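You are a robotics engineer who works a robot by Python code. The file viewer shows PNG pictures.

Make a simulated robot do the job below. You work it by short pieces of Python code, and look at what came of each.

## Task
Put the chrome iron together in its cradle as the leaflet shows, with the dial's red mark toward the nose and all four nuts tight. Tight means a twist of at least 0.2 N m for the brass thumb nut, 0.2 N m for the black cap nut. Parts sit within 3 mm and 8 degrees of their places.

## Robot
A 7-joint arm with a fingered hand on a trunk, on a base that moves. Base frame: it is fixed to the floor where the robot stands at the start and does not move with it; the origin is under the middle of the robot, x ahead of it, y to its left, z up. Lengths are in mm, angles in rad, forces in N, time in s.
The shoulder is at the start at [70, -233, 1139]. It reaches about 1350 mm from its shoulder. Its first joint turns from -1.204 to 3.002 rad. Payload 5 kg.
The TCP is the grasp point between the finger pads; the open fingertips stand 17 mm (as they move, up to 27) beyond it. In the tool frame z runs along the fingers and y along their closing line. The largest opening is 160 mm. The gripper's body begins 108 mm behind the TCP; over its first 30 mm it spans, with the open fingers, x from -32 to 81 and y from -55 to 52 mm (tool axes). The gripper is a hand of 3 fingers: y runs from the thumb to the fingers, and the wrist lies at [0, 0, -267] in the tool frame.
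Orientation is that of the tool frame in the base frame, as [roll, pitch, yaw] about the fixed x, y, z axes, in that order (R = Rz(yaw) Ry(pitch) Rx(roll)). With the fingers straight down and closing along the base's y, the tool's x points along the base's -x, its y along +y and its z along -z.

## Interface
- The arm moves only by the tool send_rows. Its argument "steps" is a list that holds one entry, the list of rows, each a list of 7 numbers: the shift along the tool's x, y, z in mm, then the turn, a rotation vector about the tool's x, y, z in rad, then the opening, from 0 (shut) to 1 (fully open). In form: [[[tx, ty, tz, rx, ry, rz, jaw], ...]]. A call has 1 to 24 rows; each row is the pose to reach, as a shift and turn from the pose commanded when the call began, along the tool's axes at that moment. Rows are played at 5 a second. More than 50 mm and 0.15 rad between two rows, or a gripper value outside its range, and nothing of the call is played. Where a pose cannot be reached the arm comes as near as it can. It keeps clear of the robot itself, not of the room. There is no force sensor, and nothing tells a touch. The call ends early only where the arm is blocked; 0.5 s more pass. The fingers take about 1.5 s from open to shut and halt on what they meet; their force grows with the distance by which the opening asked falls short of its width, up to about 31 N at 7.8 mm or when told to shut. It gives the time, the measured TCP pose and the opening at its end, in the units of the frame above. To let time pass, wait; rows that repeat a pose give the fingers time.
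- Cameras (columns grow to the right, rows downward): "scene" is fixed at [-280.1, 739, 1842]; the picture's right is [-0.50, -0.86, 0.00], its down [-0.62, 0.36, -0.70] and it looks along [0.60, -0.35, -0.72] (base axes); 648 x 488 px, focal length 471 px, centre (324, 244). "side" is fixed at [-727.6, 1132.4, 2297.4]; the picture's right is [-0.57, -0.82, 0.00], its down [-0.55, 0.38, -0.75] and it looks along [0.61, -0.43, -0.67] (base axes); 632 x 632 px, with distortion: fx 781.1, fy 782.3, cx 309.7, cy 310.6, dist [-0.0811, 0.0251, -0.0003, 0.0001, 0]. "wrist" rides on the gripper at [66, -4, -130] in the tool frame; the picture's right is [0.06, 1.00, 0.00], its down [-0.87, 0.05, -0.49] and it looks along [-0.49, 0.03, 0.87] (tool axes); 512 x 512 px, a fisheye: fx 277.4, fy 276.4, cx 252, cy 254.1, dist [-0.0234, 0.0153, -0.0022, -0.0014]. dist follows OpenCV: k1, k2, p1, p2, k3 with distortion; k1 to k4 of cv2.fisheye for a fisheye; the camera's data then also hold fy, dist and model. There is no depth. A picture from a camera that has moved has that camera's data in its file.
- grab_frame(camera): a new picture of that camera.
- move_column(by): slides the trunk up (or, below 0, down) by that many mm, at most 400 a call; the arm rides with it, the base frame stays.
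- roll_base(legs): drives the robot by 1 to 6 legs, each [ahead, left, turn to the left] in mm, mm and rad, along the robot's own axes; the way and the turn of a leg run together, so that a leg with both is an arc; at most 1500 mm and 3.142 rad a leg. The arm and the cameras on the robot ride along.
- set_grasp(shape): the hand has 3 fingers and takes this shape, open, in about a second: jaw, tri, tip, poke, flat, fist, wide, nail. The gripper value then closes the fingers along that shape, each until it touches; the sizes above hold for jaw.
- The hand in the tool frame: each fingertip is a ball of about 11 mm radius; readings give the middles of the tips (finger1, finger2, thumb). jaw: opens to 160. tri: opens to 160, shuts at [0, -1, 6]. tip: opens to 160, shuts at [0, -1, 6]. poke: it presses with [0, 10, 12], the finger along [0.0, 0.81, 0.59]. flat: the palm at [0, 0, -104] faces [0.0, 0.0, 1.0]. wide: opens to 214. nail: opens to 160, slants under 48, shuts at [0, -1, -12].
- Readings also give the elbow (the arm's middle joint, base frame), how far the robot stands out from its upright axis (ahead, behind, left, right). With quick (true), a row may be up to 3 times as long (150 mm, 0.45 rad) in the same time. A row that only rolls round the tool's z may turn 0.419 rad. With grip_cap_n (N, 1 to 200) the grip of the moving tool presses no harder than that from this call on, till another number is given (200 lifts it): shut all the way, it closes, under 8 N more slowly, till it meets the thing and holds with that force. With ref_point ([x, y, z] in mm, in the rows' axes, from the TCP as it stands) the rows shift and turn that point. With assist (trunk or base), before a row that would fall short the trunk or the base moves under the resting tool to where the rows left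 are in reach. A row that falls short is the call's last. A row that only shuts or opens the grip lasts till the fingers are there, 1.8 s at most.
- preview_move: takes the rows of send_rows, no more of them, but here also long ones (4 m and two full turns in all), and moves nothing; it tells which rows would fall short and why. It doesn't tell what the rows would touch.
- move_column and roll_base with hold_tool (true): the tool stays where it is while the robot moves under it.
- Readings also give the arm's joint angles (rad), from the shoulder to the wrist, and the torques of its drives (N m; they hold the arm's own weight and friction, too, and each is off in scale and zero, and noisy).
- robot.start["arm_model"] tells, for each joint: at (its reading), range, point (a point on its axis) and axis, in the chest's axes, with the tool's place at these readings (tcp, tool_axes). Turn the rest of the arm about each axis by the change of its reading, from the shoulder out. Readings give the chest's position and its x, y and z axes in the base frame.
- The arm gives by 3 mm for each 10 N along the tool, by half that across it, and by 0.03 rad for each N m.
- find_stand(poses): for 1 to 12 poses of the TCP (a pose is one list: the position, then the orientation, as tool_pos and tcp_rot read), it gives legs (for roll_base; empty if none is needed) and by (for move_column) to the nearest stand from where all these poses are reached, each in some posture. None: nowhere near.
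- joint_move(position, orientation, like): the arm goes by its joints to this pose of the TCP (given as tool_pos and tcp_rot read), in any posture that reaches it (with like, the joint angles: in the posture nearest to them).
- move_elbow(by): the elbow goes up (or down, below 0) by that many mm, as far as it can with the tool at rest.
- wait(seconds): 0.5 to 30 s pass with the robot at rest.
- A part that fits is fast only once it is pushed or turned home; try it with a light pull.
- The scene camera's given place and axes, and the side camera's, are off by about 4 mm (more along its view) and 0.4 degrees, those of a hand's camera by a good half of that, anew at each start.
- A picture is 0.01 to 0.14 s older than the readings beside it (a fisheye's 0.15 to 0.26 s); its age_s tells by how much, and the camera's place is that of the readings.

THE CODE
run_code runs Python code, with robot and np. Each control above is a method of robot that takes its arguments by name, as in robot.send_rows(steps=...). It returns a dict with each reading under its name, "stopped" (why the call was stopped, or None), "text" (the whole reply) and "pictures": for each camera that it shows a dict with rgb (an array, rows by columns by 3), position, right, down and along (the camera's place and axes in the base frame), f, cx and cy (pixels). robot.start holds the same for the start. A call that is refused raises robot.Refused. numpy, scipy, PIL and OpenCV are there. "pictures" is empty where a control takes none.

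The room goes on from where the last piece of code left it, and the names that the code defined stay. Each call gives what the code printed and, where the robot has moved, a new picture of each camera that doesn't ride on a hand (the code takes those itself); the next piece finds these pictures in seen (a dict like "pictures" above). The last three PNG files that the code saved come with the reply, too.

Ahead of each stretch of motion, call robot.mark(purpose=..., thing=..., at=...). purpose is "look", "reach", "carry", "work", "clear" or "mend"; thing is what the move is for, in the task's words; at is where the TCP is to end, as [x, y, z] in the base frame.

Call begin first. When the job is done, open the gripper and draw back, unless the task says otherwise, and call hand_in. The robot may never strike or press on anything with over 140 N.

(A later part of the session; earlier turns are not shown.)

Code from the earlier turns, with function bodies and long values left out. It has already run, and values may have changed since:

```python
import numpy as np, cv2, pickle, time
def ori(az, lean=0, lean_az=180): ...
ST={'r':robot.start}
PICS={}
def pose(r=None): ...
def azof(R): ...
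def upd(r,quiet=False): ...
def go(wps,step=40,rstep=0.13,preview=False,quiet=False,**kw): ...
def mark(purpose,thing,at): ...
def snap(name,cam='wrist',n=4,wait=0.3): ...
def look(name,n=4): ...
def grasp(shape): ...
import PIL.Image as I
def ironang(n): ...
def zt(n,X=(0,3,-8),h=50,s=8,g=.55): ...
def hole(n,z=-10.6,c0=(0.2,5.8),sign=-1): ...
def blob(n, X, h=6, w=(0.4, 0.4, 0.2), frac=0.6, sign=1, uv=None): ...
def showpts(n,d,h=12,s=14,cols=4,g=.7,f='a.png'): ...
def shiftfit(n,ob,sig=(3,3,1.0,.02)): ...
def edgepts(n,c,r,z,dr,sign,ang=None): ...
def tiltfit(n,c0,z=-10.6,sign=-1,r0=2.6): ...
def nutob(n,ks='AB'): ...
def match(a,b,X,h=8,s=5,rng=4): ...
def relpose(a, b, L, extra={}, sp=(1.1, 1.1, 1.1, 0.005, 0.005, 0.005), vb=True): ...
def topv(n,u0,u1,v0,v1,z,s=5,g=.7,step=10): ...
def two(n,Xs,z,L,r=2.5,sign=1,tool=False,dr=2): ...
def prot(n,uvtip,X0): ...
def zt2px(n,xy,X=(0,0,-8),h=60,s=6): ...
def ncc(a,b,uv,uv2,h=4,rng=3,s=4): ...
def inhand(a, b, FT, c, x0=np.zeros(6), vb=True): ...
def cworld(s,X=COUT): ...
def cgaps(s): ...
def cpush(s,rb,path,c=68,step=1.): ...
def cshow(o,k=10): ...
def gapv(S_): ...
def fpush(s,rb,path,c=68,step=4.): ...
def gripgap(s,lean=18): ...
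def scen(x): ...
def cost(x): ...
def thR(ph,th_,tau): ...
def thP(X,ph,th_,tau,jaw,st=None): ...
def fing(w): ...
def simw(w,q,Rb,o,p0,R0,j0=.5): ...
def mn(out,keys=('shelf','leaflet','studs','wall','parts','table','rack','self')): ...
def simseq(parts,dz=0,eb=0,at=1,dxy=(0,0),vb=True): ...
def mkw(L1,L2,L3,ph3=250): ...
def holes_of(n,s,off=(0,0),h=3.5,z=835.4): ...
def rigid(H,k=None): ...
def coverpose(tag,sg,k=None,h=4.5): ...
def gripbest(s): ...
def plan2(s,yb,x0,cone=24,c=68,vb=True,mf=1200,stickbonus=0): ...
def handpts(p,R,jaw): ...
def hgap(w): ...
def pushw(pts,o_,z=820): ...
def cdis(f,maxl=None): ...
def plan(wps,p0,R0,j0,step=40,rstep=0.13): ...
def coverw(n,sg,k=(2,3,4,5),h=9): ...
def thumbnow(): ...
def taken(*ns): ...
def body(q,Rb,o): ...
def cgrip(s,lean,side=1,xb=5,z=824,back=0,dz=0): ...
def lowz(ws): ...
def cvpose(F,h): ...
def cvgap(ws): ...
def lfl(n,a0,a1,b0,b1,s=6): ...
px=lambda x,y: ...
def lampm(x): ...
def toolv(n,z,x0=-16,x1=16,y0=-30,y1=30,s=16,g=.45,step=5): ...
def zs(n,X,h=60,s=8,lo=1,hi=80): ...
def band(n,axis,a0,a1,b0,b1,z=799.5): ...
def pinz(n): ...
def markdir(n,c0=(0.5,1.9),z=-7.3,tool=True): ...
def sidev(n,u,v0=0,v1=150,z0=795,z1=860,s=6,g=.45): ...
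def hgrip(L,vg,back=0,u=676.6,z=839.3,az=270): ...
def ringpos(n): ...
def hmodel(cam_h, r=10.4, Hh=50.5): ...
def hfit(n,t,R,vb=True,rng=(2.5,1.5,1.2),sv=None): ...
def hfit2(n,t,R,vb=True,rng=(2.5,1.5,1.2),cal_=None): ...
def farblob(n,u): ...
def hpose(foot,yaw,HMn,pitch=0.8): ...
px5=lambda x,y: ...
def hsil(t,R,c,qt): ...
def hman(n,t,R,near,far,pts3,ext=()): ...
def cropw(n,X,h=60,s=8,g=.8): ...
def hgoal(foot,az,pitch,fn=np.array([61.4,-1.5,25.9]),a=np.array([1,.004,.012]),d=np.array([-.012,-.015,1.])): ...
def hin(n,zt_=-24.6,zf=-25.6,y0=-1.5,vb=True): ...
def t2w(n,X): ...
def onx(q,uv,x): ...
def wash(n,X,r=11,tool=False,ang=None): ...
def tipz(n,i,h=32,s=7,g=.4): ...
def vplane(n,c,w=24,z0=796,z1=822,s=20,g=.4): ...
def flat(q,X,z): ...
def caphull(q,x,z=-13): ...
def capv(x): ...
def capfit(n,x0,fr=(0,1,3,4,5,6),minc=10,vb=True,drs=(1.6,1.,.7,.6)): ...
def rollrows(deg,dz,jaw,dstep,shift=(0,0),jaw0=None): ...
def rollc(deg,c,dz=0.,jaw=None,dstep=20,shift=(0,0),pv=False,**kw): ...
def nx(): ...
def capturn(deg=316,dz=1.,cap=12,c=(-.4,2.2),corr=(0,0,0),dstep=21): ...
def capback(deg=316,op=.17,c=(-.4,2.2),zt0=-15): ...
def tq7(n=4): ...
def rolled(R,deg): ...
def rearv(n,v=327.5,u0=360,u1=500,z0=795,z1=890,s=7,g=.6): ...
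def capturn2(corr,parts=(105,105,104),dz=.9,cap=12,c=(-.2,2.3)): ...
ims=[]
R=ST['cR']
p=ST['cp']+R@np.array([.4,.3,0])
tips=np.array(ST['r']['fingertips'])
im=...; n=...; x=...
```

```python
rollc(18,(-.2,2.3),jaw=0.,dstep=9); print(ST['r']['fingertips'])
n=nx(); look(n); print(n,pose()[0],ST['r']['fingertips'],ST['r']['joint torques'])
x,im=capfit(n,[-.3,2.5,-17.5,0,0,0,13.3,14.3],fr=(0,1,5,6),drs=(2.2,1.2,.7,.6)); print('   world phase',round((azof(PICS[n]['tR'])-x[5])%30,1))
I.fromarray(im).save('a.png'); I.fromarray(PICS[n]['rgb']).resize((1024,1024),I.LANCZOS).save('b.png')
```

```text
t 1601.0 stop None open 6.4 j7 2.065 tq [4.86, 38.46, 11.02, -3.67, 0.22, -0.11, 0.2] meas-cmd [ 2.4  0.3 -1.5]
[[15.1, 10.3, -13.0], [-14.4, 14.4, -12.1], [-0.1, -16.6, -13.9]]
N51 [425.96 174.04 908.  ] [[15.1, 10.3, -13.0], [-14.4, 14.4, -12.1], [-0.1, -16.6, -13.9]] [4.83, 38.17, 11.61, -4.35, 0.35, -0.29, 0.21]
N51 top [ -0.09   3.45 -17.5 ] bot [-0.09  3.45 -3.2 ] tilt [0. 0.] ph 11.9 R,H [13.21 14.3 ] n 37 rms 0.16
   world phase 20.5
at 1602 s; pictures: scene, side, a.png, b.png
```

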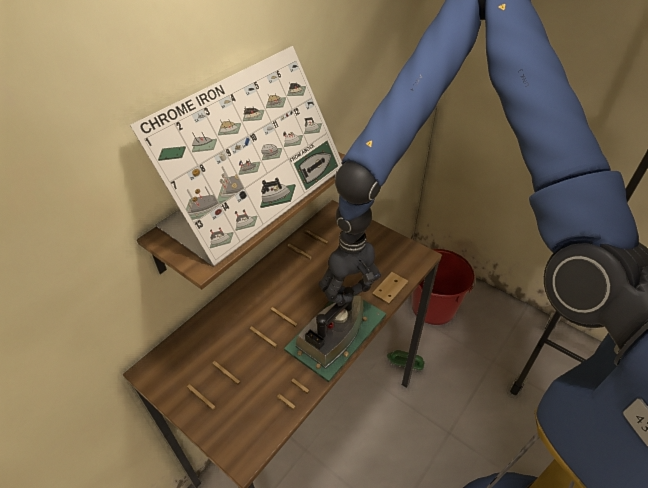

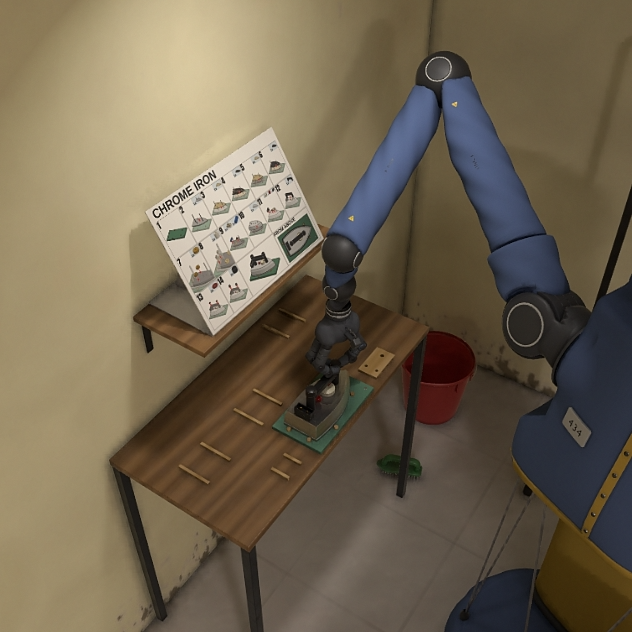

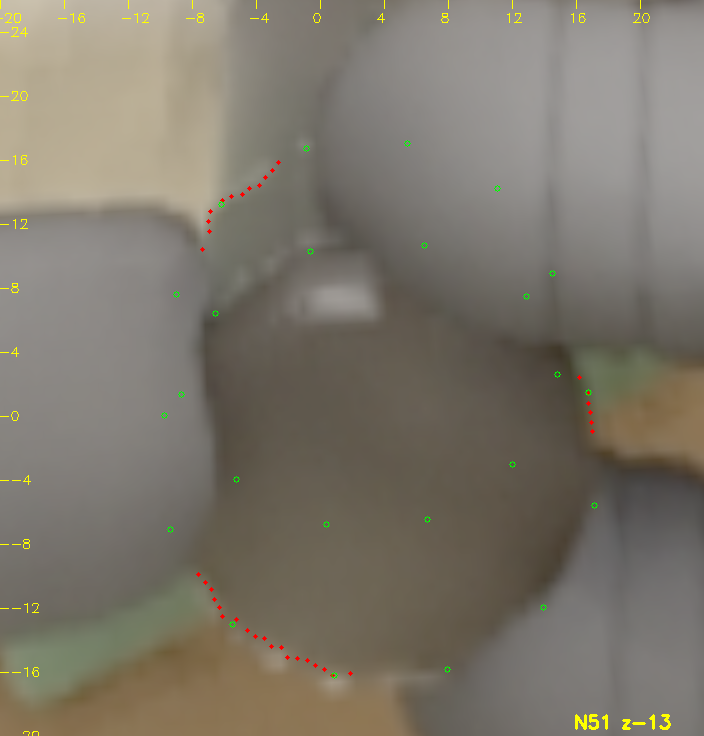

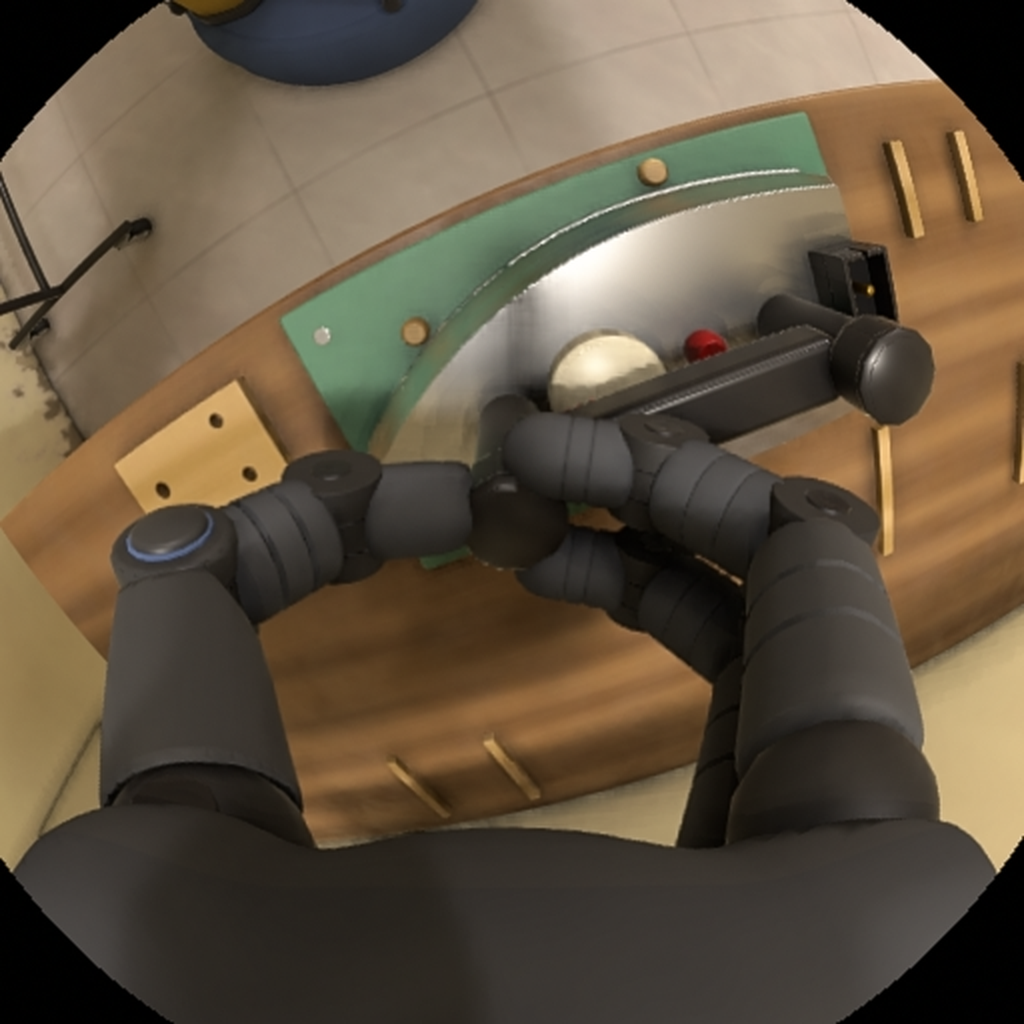

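```python
go([(ST['cp'],ST['cR'],.18)],quiet=True)
n=nx(); look(n); print(n,pose()[0],ST['r']['fingertips'],ST['r']['joint torques'])
x,im=capfit(n,[-.3,2.5,-17.5,0,0,0,13.3,14.3],fr=(0,1,2,5),drs=(2.2,1.2,.7,.6)); print('   world phase',round((azof(PICS[n]['tR'])-x[5])%30,1))
I.fromarray(im).save('a.png'); I.fromarray(PICS[n]['rgb']).resize((1024,1024),I.LANCZOS).save('b.png')
for m in ['N15','N17','N19','N21','N36','N38','N40','N42']:
    x,_=capfit(m,[-.3,2.5,-15,0,0,0,13.3,14.3],fr=(0,1,2,5),drs=(2.2,1.2,.7,.6)); print('   world phase',round((azof(PICS[m]['tR'])-x[5])%30,1),'top z',round(PICS[m]['tp'][2]-x[2],1))
```

```text
N52 [426.85 173.27 908.1 ] [[15.3, 25.4, -11.9], [-14.7, 25.2, -11.3], [-0.4, -25.6, -12.7]] [3.76, 37.28, 9.99, -2.88, -0.16, -0.04, 0.09]
N52 top [ -0.09   4.27 -19.  ] bot [-0.09  4.27 -4.7 ] tilt [0. 0.] ph 5.2 R,H [13.3 14.3] n 110 rms 0.2
   world phase 27.0
N15 top [ -0.31   2.12 -15.94] bot [-0.31  2.12 -1.64] tilt [0. 0.] ph 15.5 R,H [13.3 14.3] n 130 rms 0.16
   world phase 22.8 top z 928.2
N17 top [ -0.08   2.04 -16.9 ] bot [-0.08  2.04 -2.6 ] tilt [0. 0.] ph 6.7 R,H [13.3 14.3] n 125 rms 0.18
   world phase 1.7 top z 927.6
N19 top [  0.91   0.65 -17.63] bot [ 0.91  0.65 -3.33] tilt [0. 0.] ph 22.5 R,H [13.3 14.3] n 135 rms 0.23
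   world phase 15.5 top z 927.4
N21 top [  1.13   2.98 -17.12] bot [ 1.13  2.98 -2.82] tilt [0. 0.] ph 5.8 R,H [13.3 14.3] n 123 rms 0.2
   world phase 2.3 top z 926.6
N36 top [ -0.75   1.94 -13.16] bot [-0.75  1.94  1.14] tilt [0. 0.] ph 8.8 R,H [13.3 14.3] n 129 rms 0.19
   world phase 10.6 top z 928.0
N38 top [ -1.09   2.13 -14.19] bot [-1.09  2.13  0.11] tilt [0. 0.] ph 21.9 R,H [13.3 14.3] n 130 rms 0.2
   world phase 27.0 top z 926.3
N40 top [ -0.81   2.31 -13.6 ] bot [-0.81  2.31  0.7 ] tilt [0. 0.] ph 10.8 R,H [13.3 14.3] n 131 rms 0.2
   world phase 8.4 top z 926.0
N42 top [ -1.93   2.29 -14.77] bot [-1.93  2.29 -0.47] tilt [0. 0.] ph 24.5 R,H [13.3 14.3] n 125 rms 0.17
   world phase 24.8 top z 925.1
at 1605 s; pictures: scene, side, a.png, b.png
```

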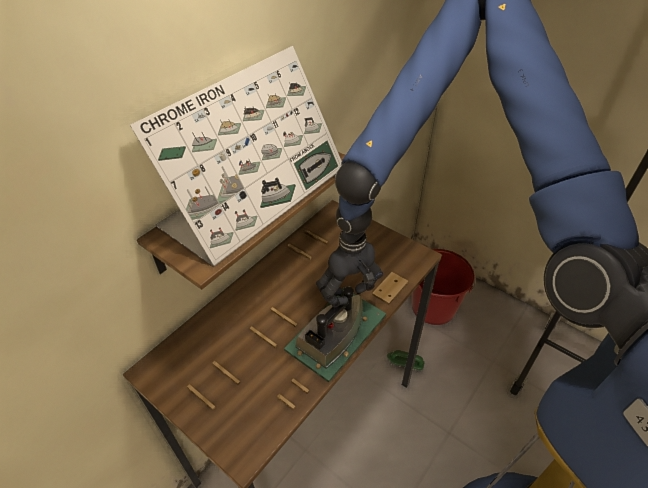

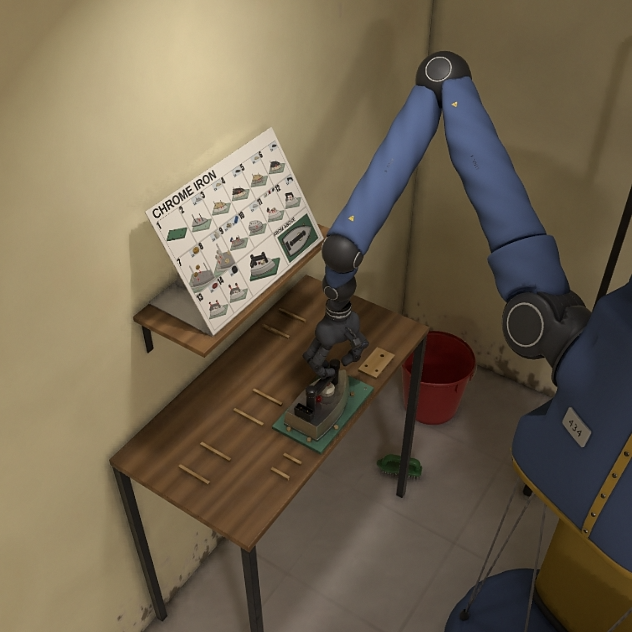

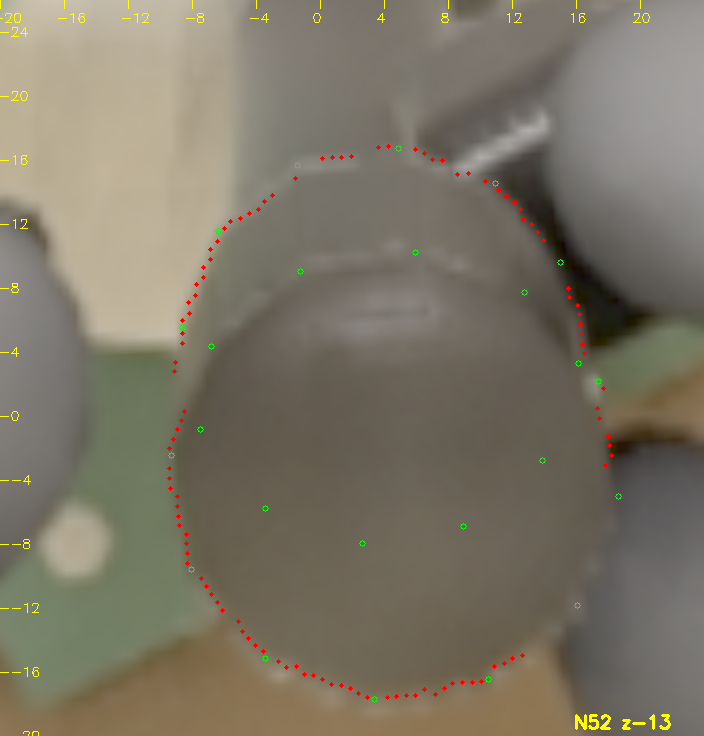

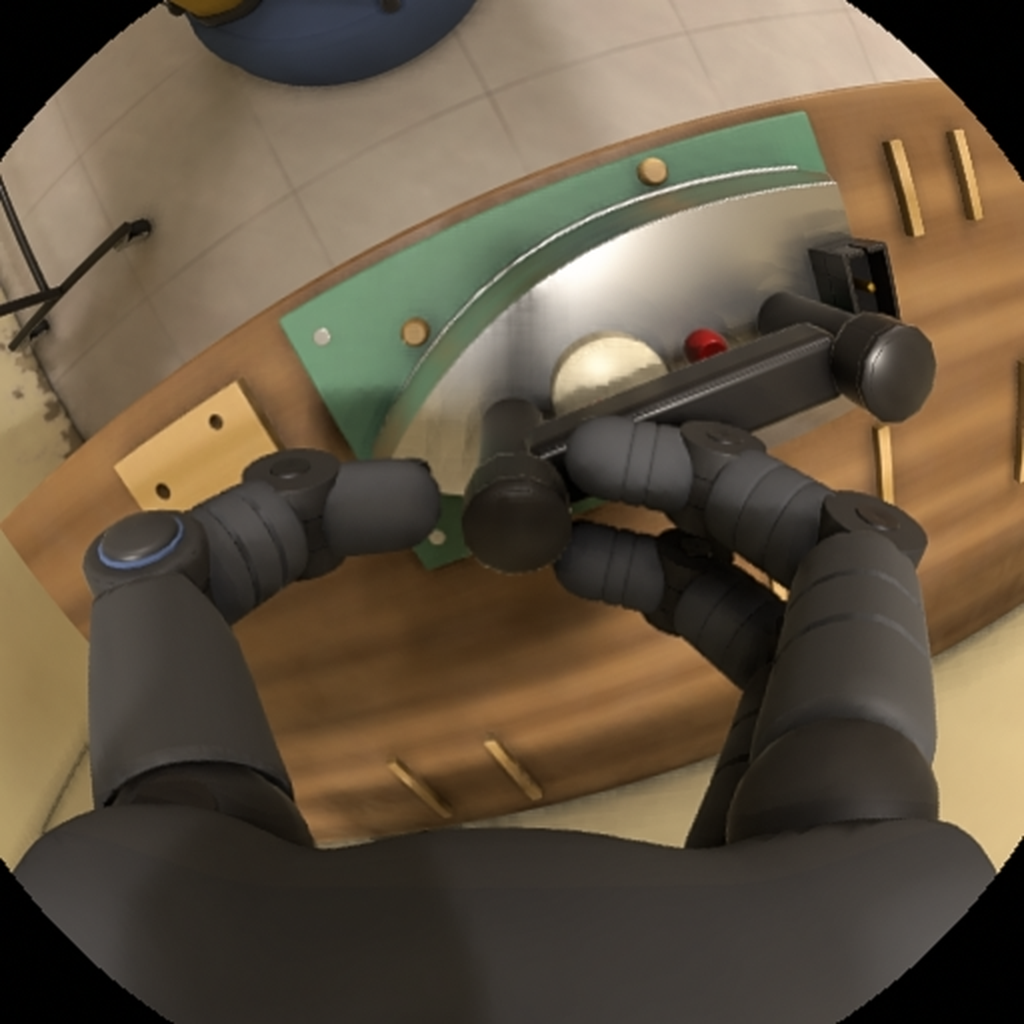

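```python
mark('mend','front black cap nut',(428,173,911.5))
rollc(-69,(-.2,2.3),dz=-3.3,jaw=.18,dstep=23,shift=(0,1.4))
n=nx(); look(n); print(n,pose()[0],azof(ST['cR']),ST['r']['joint torques'])
x,im=capfit(n,[-.3,2.5,-15.5,0,0,0,13.3,14.3],fr=(0,1,2,5),drs=(2.2,1.2,.7,.6)); print('   world phase',round((azof(PICS[n]['tR'])-x[5])%30,1))
x2,_=capfit(n,[-.3,2.5,pose()[0][2]-926.7,0,0,0,13.3,14.3],fr=(0,1,5,6),drs=(2.2,1.2,.7,.6))
I.fromarray(im).save('a.png'); I.fromarray(PICS[n]['rgb']).resize((1024,1024),I.LANCZOS).save('b.png')
```

```text
t 1605.7 stop None open 27.0 j7 0.855 tq [4.08, 37.51, 10.46, -3.25, -0.04, -0.13, 0.21] meas-cmd [ 3.1 -0.1 -2.1]
N53 [430.06 174.92 910.6 ] 221.0 [4.65, 37.55, 10.49, -3.69, -0.01, -0.09, 0.25]
N53 top [  1.05   2.68 -15.76] bot [ 1.05  2.68 -1.46] tilt [0. 0.] ph 16.1 R,H [13.3 14.3] n 115 rms 0.21
   world phase 25.1
N53 top [  1.25   2.67 -16.1 ] bot [ 1.25  2.67 -1.8 ] tilt [0. 0.] ph 16.1 R,H [13.27 14.3 ] n 115 rms 0.21
at 1606 s; pictures: scene, side, a.png, b.png
```

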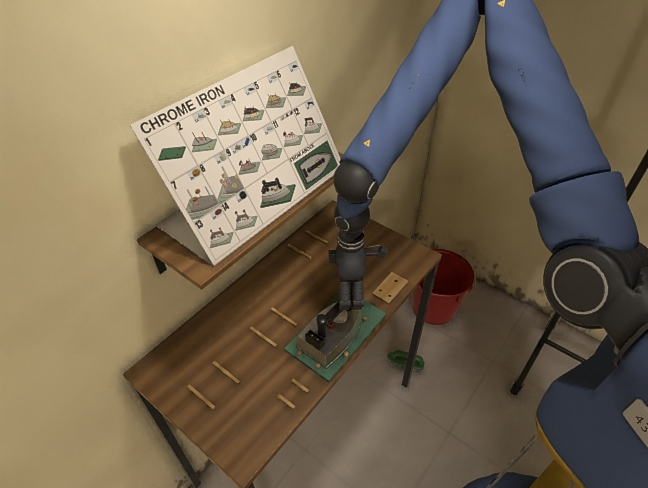

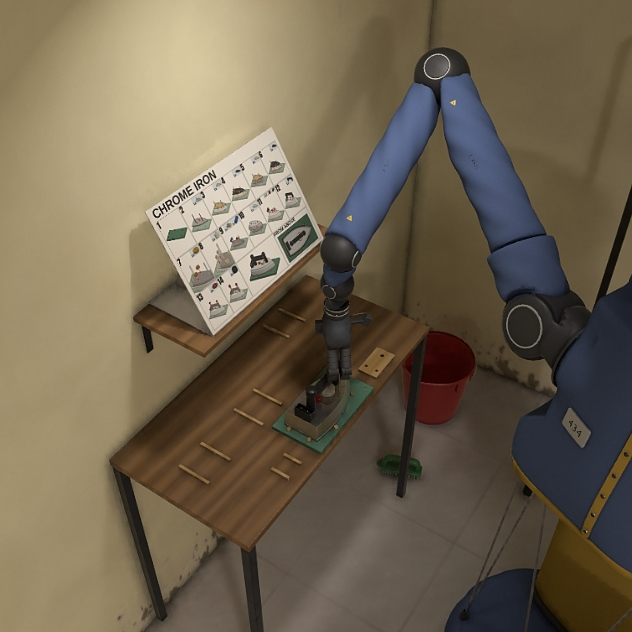

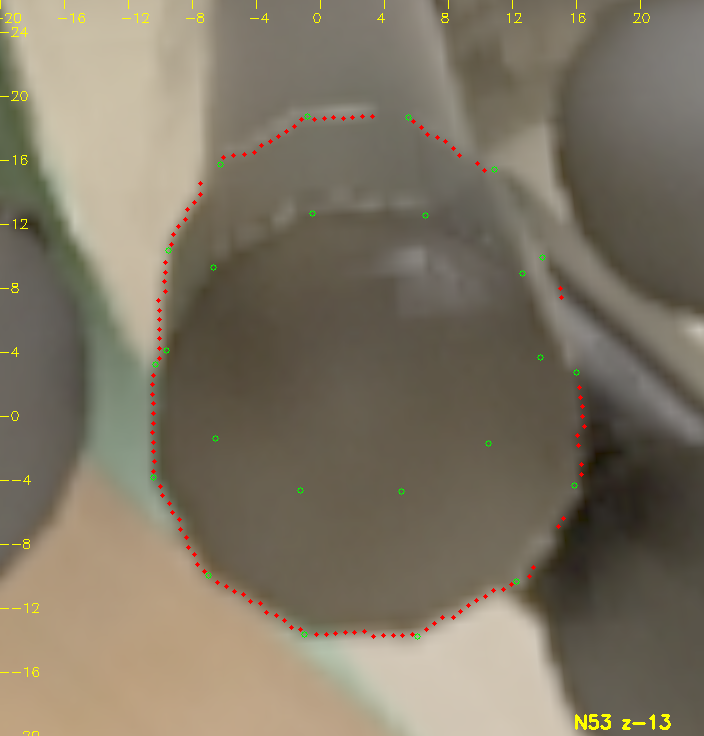

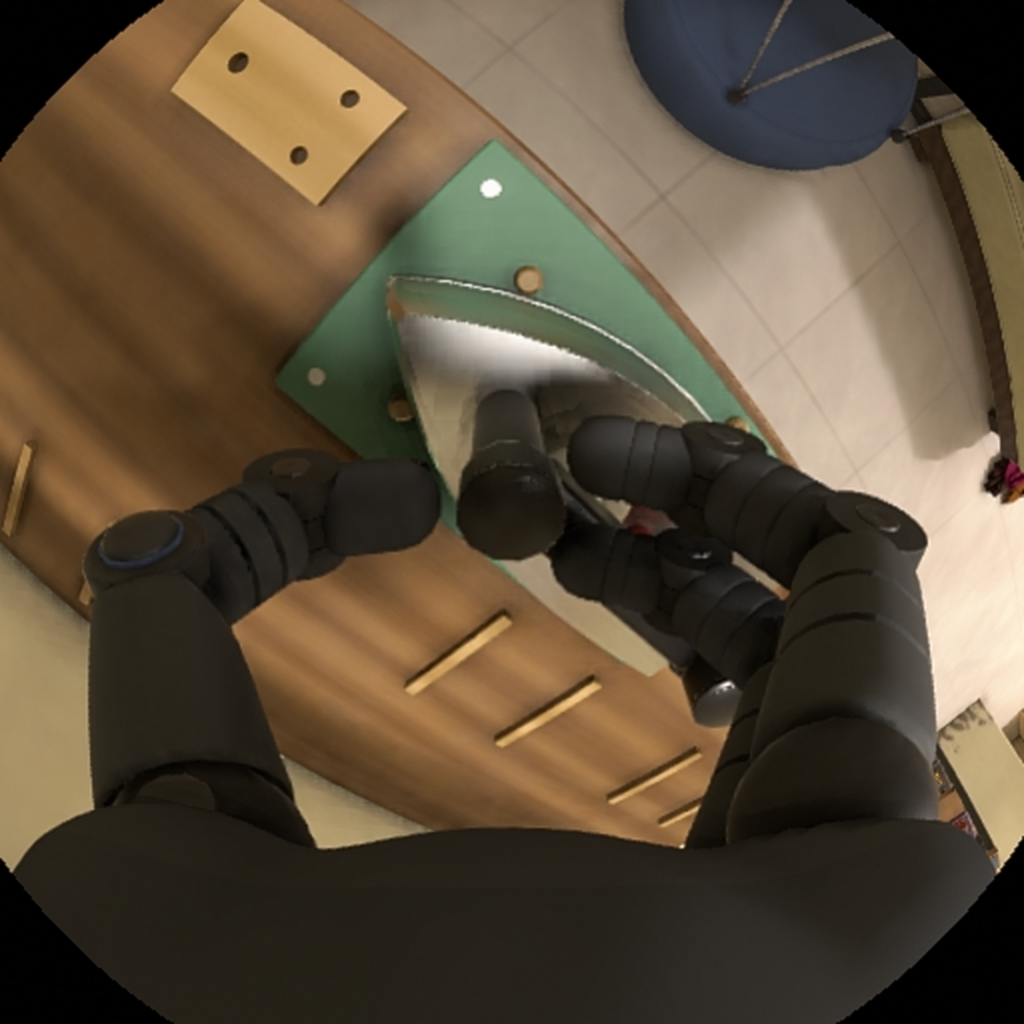

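```python
mark('work','front black cap nut',(428,174,911))
R=ST['cR']; p=ST['cp']+R@np.array([1.2,.3,-.5])
go([(p,R,0.),(p,R,0.)],quiet=True,grip_cap_n=13)
tips=np.array(ST['r']['fingertips']); print(tips.tolist(),ST['r']['opening'],ST['r']['joint torques'],pose()[0])
if tips[0,1]>13 and tips[1,1]>13 and tips[:,2].min()>-15.5:
    rollc(46,(-.2,2.3),jaw=0.,dstep=23); print(ST['r']['fingertips'])
    n=nx(); look(n); print(n,pose()[0],ST['r']['fingertips'],ST['r']['joint torques'])
    x,im=capfit(n,[-.3,2.5,-15.5,0,0,0,13.3,14.3],fr=(0,1,5,6),drs=(2.2,1.2,.7,.6)); print('   world phase',round((azof(PICS[n]['tR'])-x[5])%30,1))
    I.fromarray(im).save('a.png'); I.fromarray(PICS[n]['rgb']).resize((1024,1024),I.LANCZOS).save('b.png')
```

```text
[[14.4, 17.0, -11.7], [-14.9, 18.5, -10.8], [0.6, -23.9, -13.4]] 17.7 [3.85, 38.21, 9.83, -3.77, -0.54, -0.31, 0.15] [427.95 176.38 909.7 ]
t 1608.1 stop None open 15.7 j7 1.674 tq [5.3, 39.11, 11.69, -5.11, 0.11, -1.08, 0.31] meas-cmd [ 1.8  0.8 -3.1]
[[15.4, 14.2, -12.3], [-14.9, 19.3, -11.4], [-0.2, -21.3, -14.4]]
N54 [425.68 174.69 910.1 ] [[15.4, 14.2, -12.3], [-14.4, 19.5, -11.5], [0.1, -20.3, -14.2]] [4.5, 39.5, 12.14, -5.64, -0.1, -0.91, 0.25]
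N54 top [ -2.27   2.3  -15.5 ] bot [-2.27  2.3  -1.2 ] tilt [0. 0.] ph 1.0 R,H [13.24 14.3 ] n 69 rms 0.22
   world phase 24.0
at 1609 s; pictures: scene, side, a.png, b.png
```

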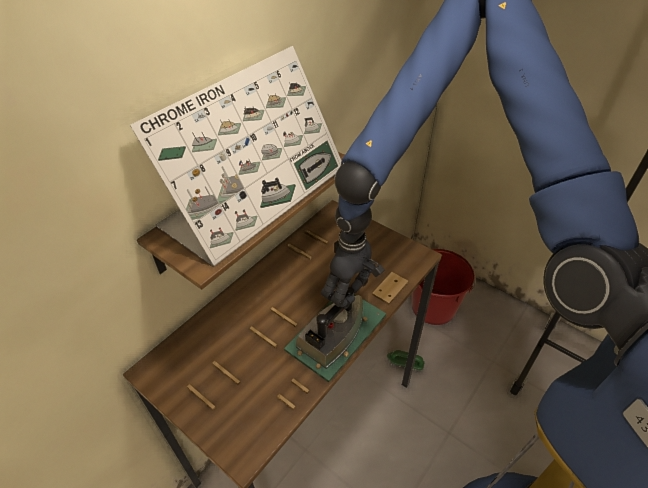

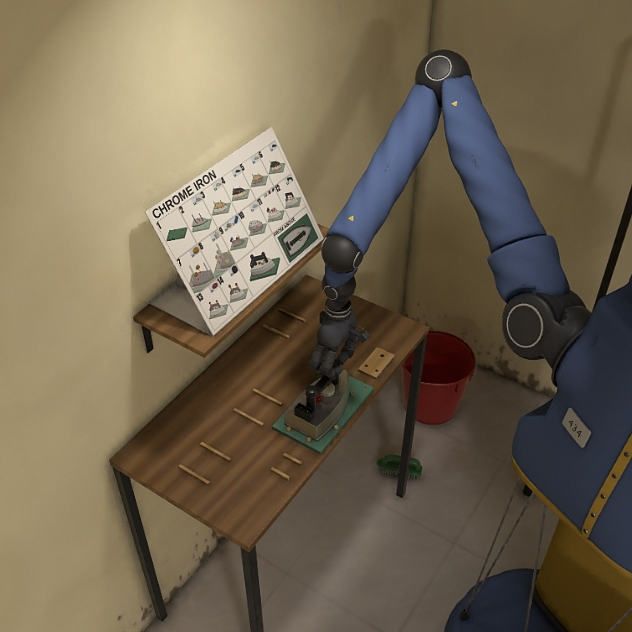

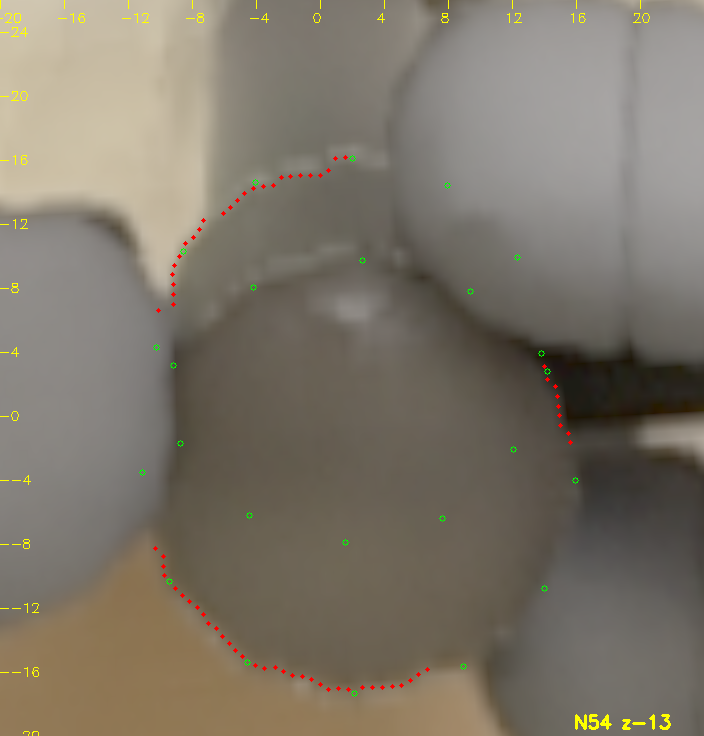

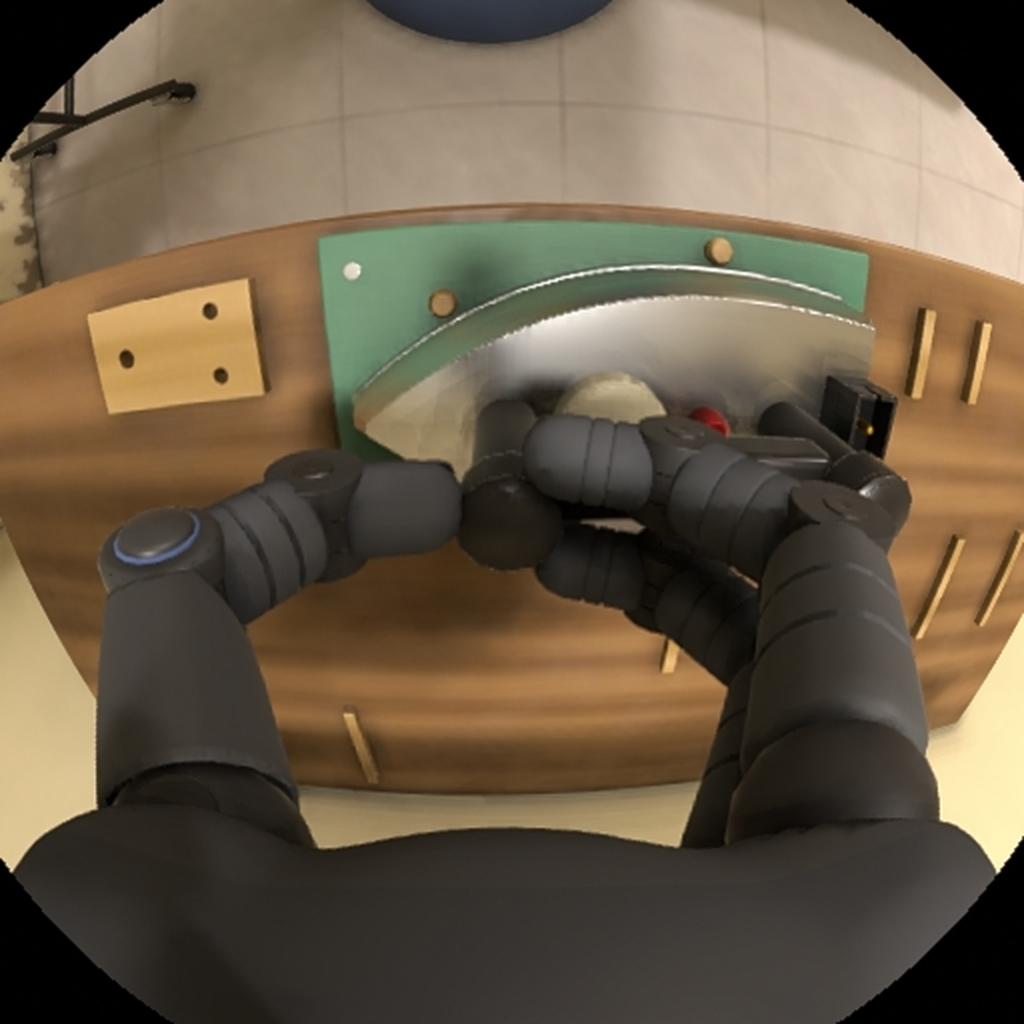

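```python
rollc(46,(-.2,2.3),jaw=0.,dstep=23,shift=(-1.0,0),dz=-.4,grip_cap_n=17); print(ST['r']['fingertips'])
n=nx(); look(n); print(n,pose()[0],ST['r']['fingertips'],ST['r']['joint torques'])
x,im=capfit(n,[-.3,2.5,-15.5,0,0,0,13.3,14.3],fr=(0,1,5,6),drs=(2.2,1.2,.7,.6)); print('   world phase',round((azof(PICS[n]['tR'])-x[5])%30,1))
I.fromarray(im).save('a.png'); I.fromarray(PICS[n]['rgb']).resize((1024,1024),I.LANCZOS).save('b.png')
```

```text
t 1609.5 stop None open 12.4 j7 2.475 tq [2.26, 41.42, 8.96, -6.57, -2.21, -1.43, 0.33] meas-cmd [ 2.2  2.8 -3.2]
[[15.0, 10.7, -13.1], [-14.6, 21.3, -11.6], [-0.4, -19.5, -14.0]]
N55 [425.72 177.56 910.6 ] [[15.0, 10.7, -13.1], [-14.6, 21.3, -11.6], [-0.4, -19.5, -14.0]] [2.98, 42.08, 7.8, -6.84, -2.59, -1.36, 0.3]
N55 top [ -3.32   2.59 -15.5 ] bot [-3.32  2.59 -1.2 ] tilt [0. 0.] ph 12.7 R,H [12.98 14.3 ] n 63 rms 0.17
   world phase 26.6
at 1610 s; pictures: scene, side, a.png, b.png
```

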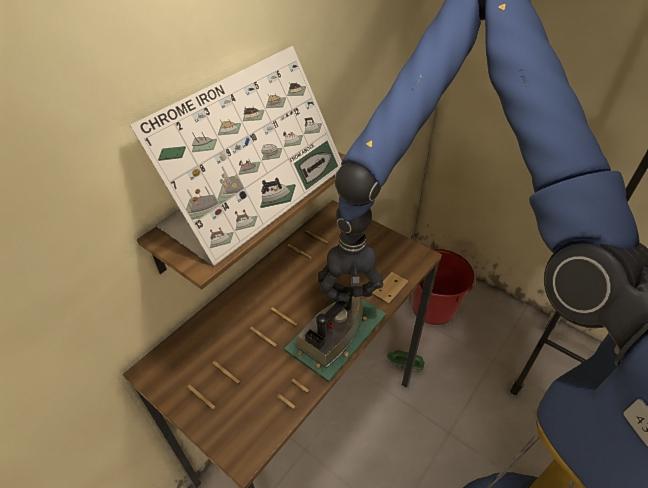

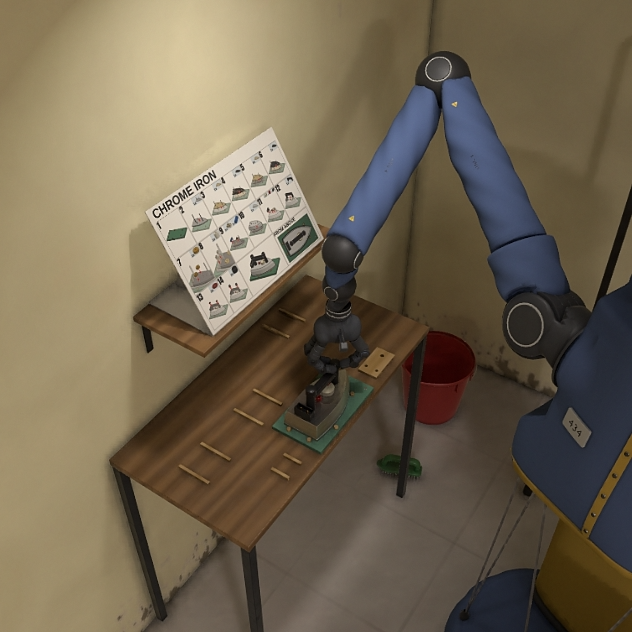

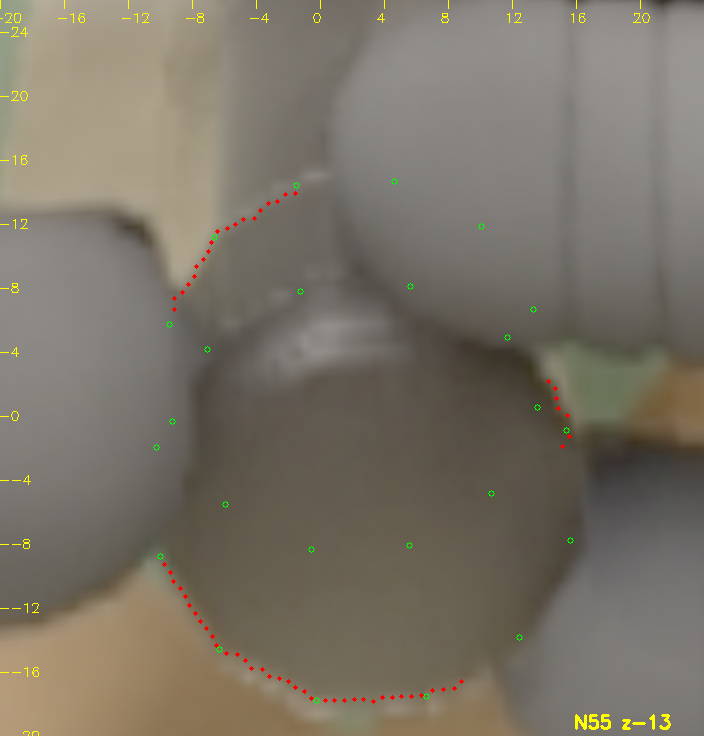

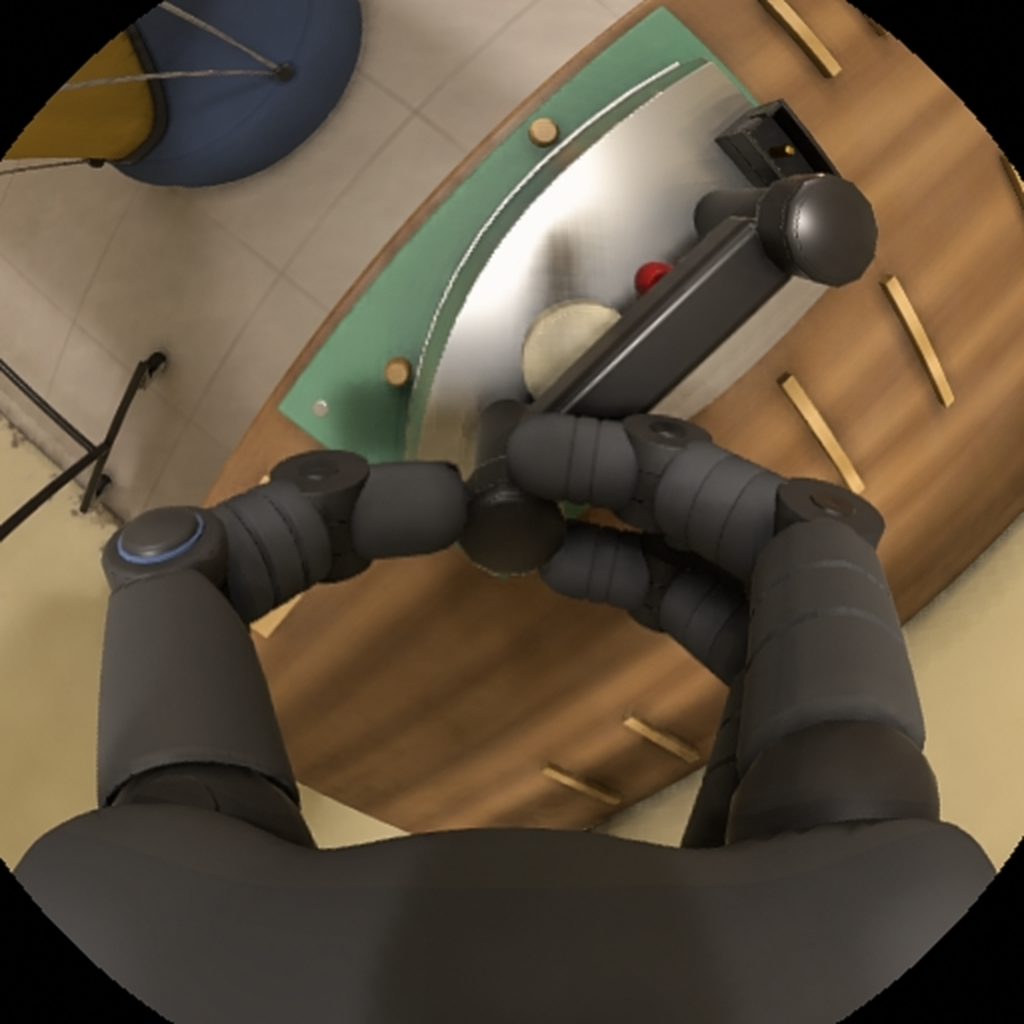

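```python
rollc(8,(-.2,2.3),jaw=0.,dstep=8); print(ST['r']['fingertips'])
v=[]
for i in range(3):
    upd(robot.wait(seconds=.5),True); v.append(ST['r']['joint torques'])
print(np.array(v),np.mean(v,0).round(2))
n=nx(); snap(n,wait=0,n=4); print(n,pose()[0],azof(pose()[1]),ST['r']['fingertips'])
x,im=capfit(n,[-2,2.5,-15.5,0,0,0,13.3,14.3],fr=(0,1,5,6),drs=(2.2,1.2,.7,.6)); print('   world phase',round((azof(PICS[n]['tR'])-x[5])%30,1))
I.fromarray(im).save('a.png'); I.fromarray(PICS[n]['rgb']).resize((1024,1024),I.LANCZOS).save('b.png')
```

```text
t 1610.8 stop None open 11.8 j7 2.615 tq [2.79, 42.85, 7.95, -5.97, -3.02, -1.27, 0.37] meas-cmd [ 1.8  1.9 -3.1]
[[14.8, 10.1, -13.2], [-14.6, 21.3, -11.6], [-0.4, -19.5, -14.0]]
[[ 2.06 41.83  8.53 -6.69 -3.04 -1.11  0.31]
 [ 2.52 42.46  8.08 -6.45 -3.02 -1.09  0.25]
 [ 2.63 43.07  8.2  -6.41 -3.15 -1.06  0.27]] [ 2.4  42.45  8.27 -6.52 -3.07 -1.09  0.28]
N56 [424.72 177.2  910.2 ] 121.18001209000955 [[14.8, 10.1, -13.2], [-15.0, 20.1, -10.6], [-0.4, -19.5, -14.0]]
N56 top [ -3.68   2.73 -15.5 ] bot [-3.68  2.73 -1.2 ] tilt [0. 0.] ph 5.3 R,H [13.04 14.3 ] n 55 rms 0.18
   world phase 25.9
at 1612 s; pictures: scene, side, a.png, b.png
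```

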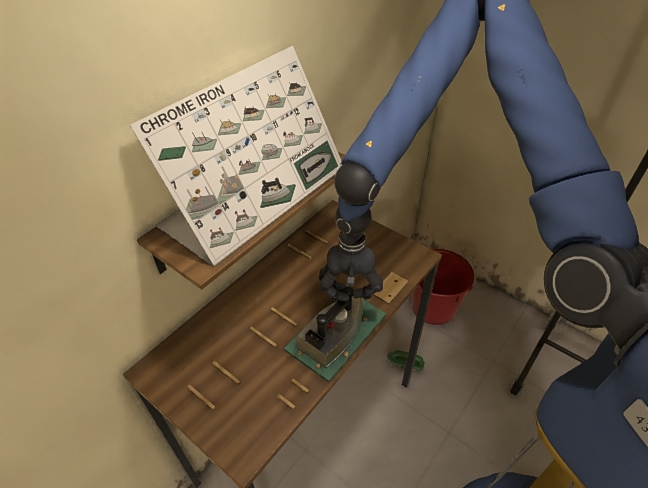

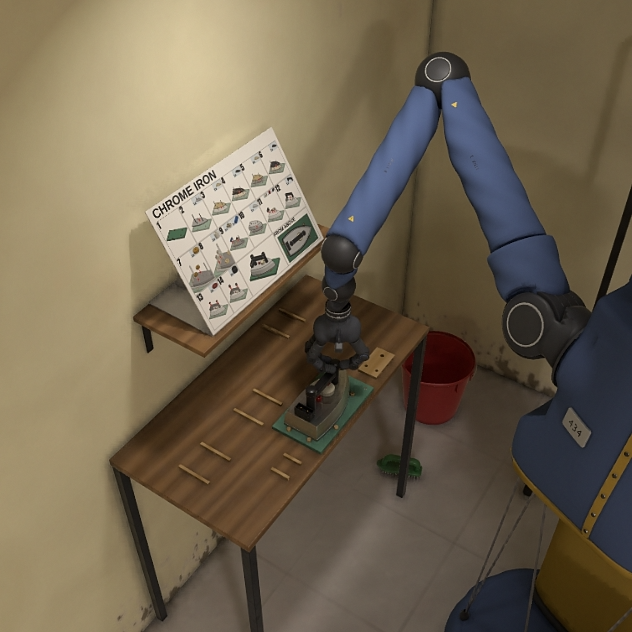

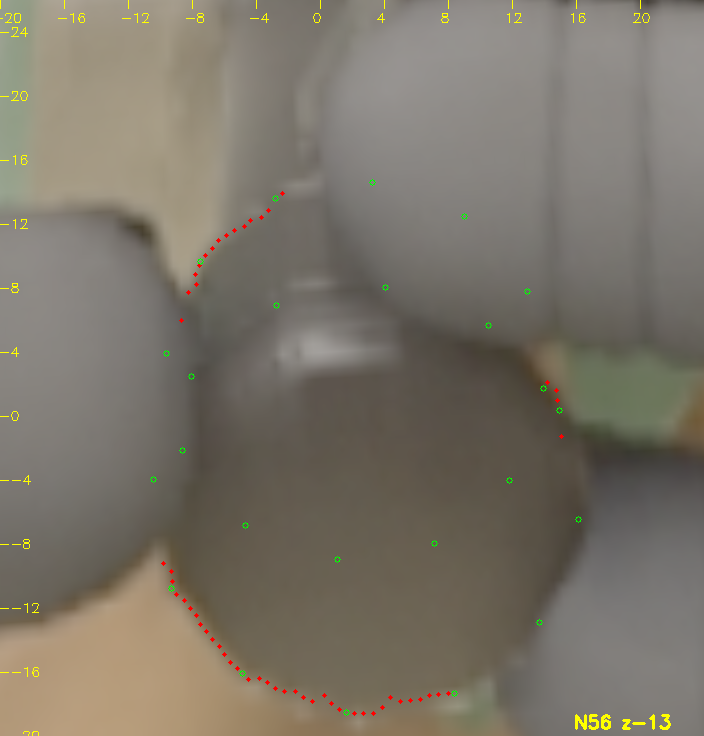

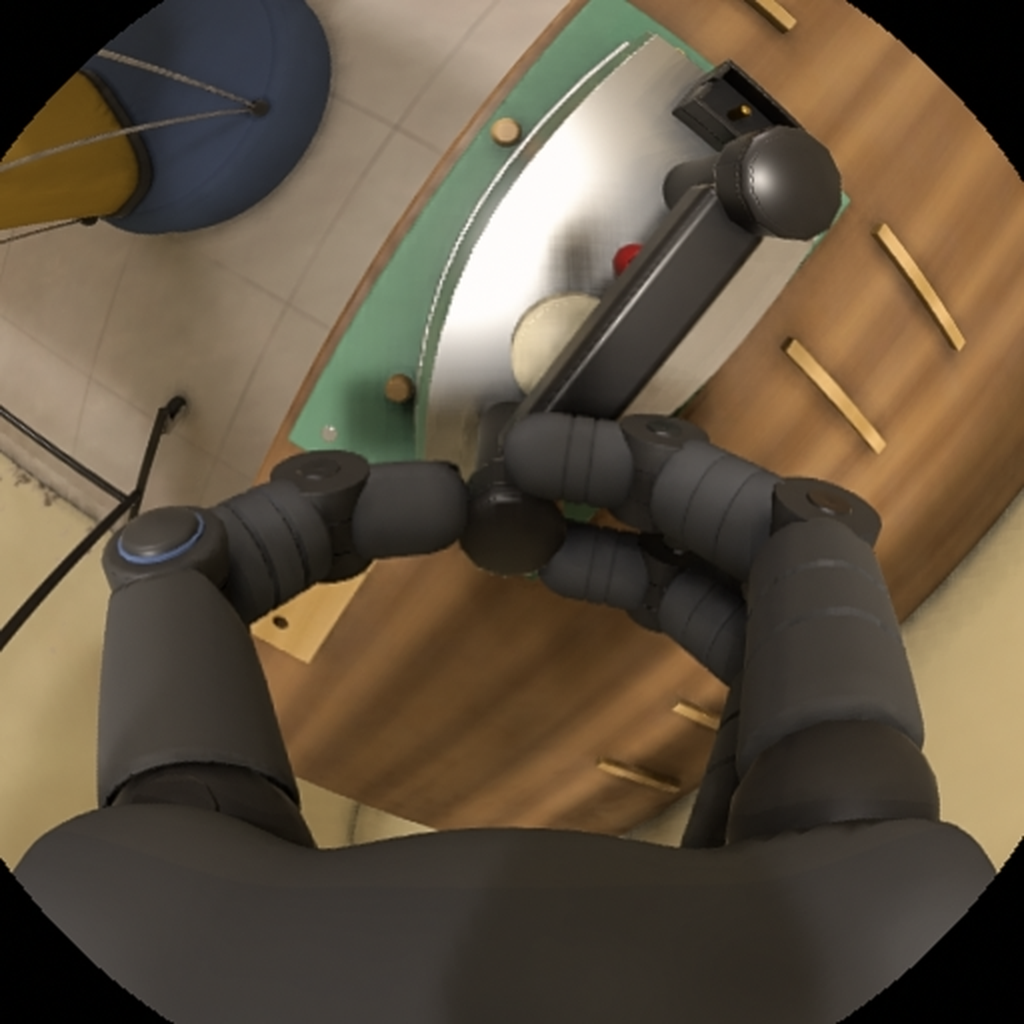

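```python
mark('mend','front black cap nut',(428,174,942))
go([(ST['cp'],ST['cR'],.19)],quiet=True)
print(pose()[0],ST['cp'],ST['r']['joint torques'])
p=ST['cp'].copy()
go([(p+[0,0,31],ST['cR'],.19,16)],quiet=True)
grasp('jaw'); print(ST['r']['fingertips'],ST['jaw'],pose()[0],ST['cp'])
n=nx(); snap(n,wait=0,n=4)
x,im=capfit(n,[-.3,2.5,pose()[0][2]-926.7,0,0,0,13.3,14.3],fr=(0,1,2,5),drs=(3,2.2,1.2,.7,.6)); print('   world phase',round((azof(PICS[n]['tR'])-x[5])%30,1),t2w(n,x[:3]))
I.fromarray(im).save('a.png'); I.fromarray(PICS[n]['rgb']).resize((1024,1024),I.LANCZOS).save('b.png')
```

```text
[426.66 175.27 911.3 ] [423.28 175.14 913.6 ] [4.08, 37.93, 10.92, -3.33, 0.02, 0.0, 0.1]
[[14.8, 90.3, 6.9], [-15.0, 90.0, 7.6], [0.7, -89.0, 6.5]] 158.7
[[14.8, 90.3, 6.9], [-15.0, 90.0, 7.6], [0.7, -89.0, 6.5]] 1.0 [425.84 173.98 941.2 ] [423.28 175.14 944.6 ]
N57 top [ 0.8   3.37 16.41] bot [ 0.8   3.37 30.71] tilt [0. 0.] ph 28.3 R,H [13.3 14.3] n 100 rms 0.24
   world phase 2.8 [428.33 176.41 924.79]
at 1615 s; pictures: scene, side, a.png, b.png
```

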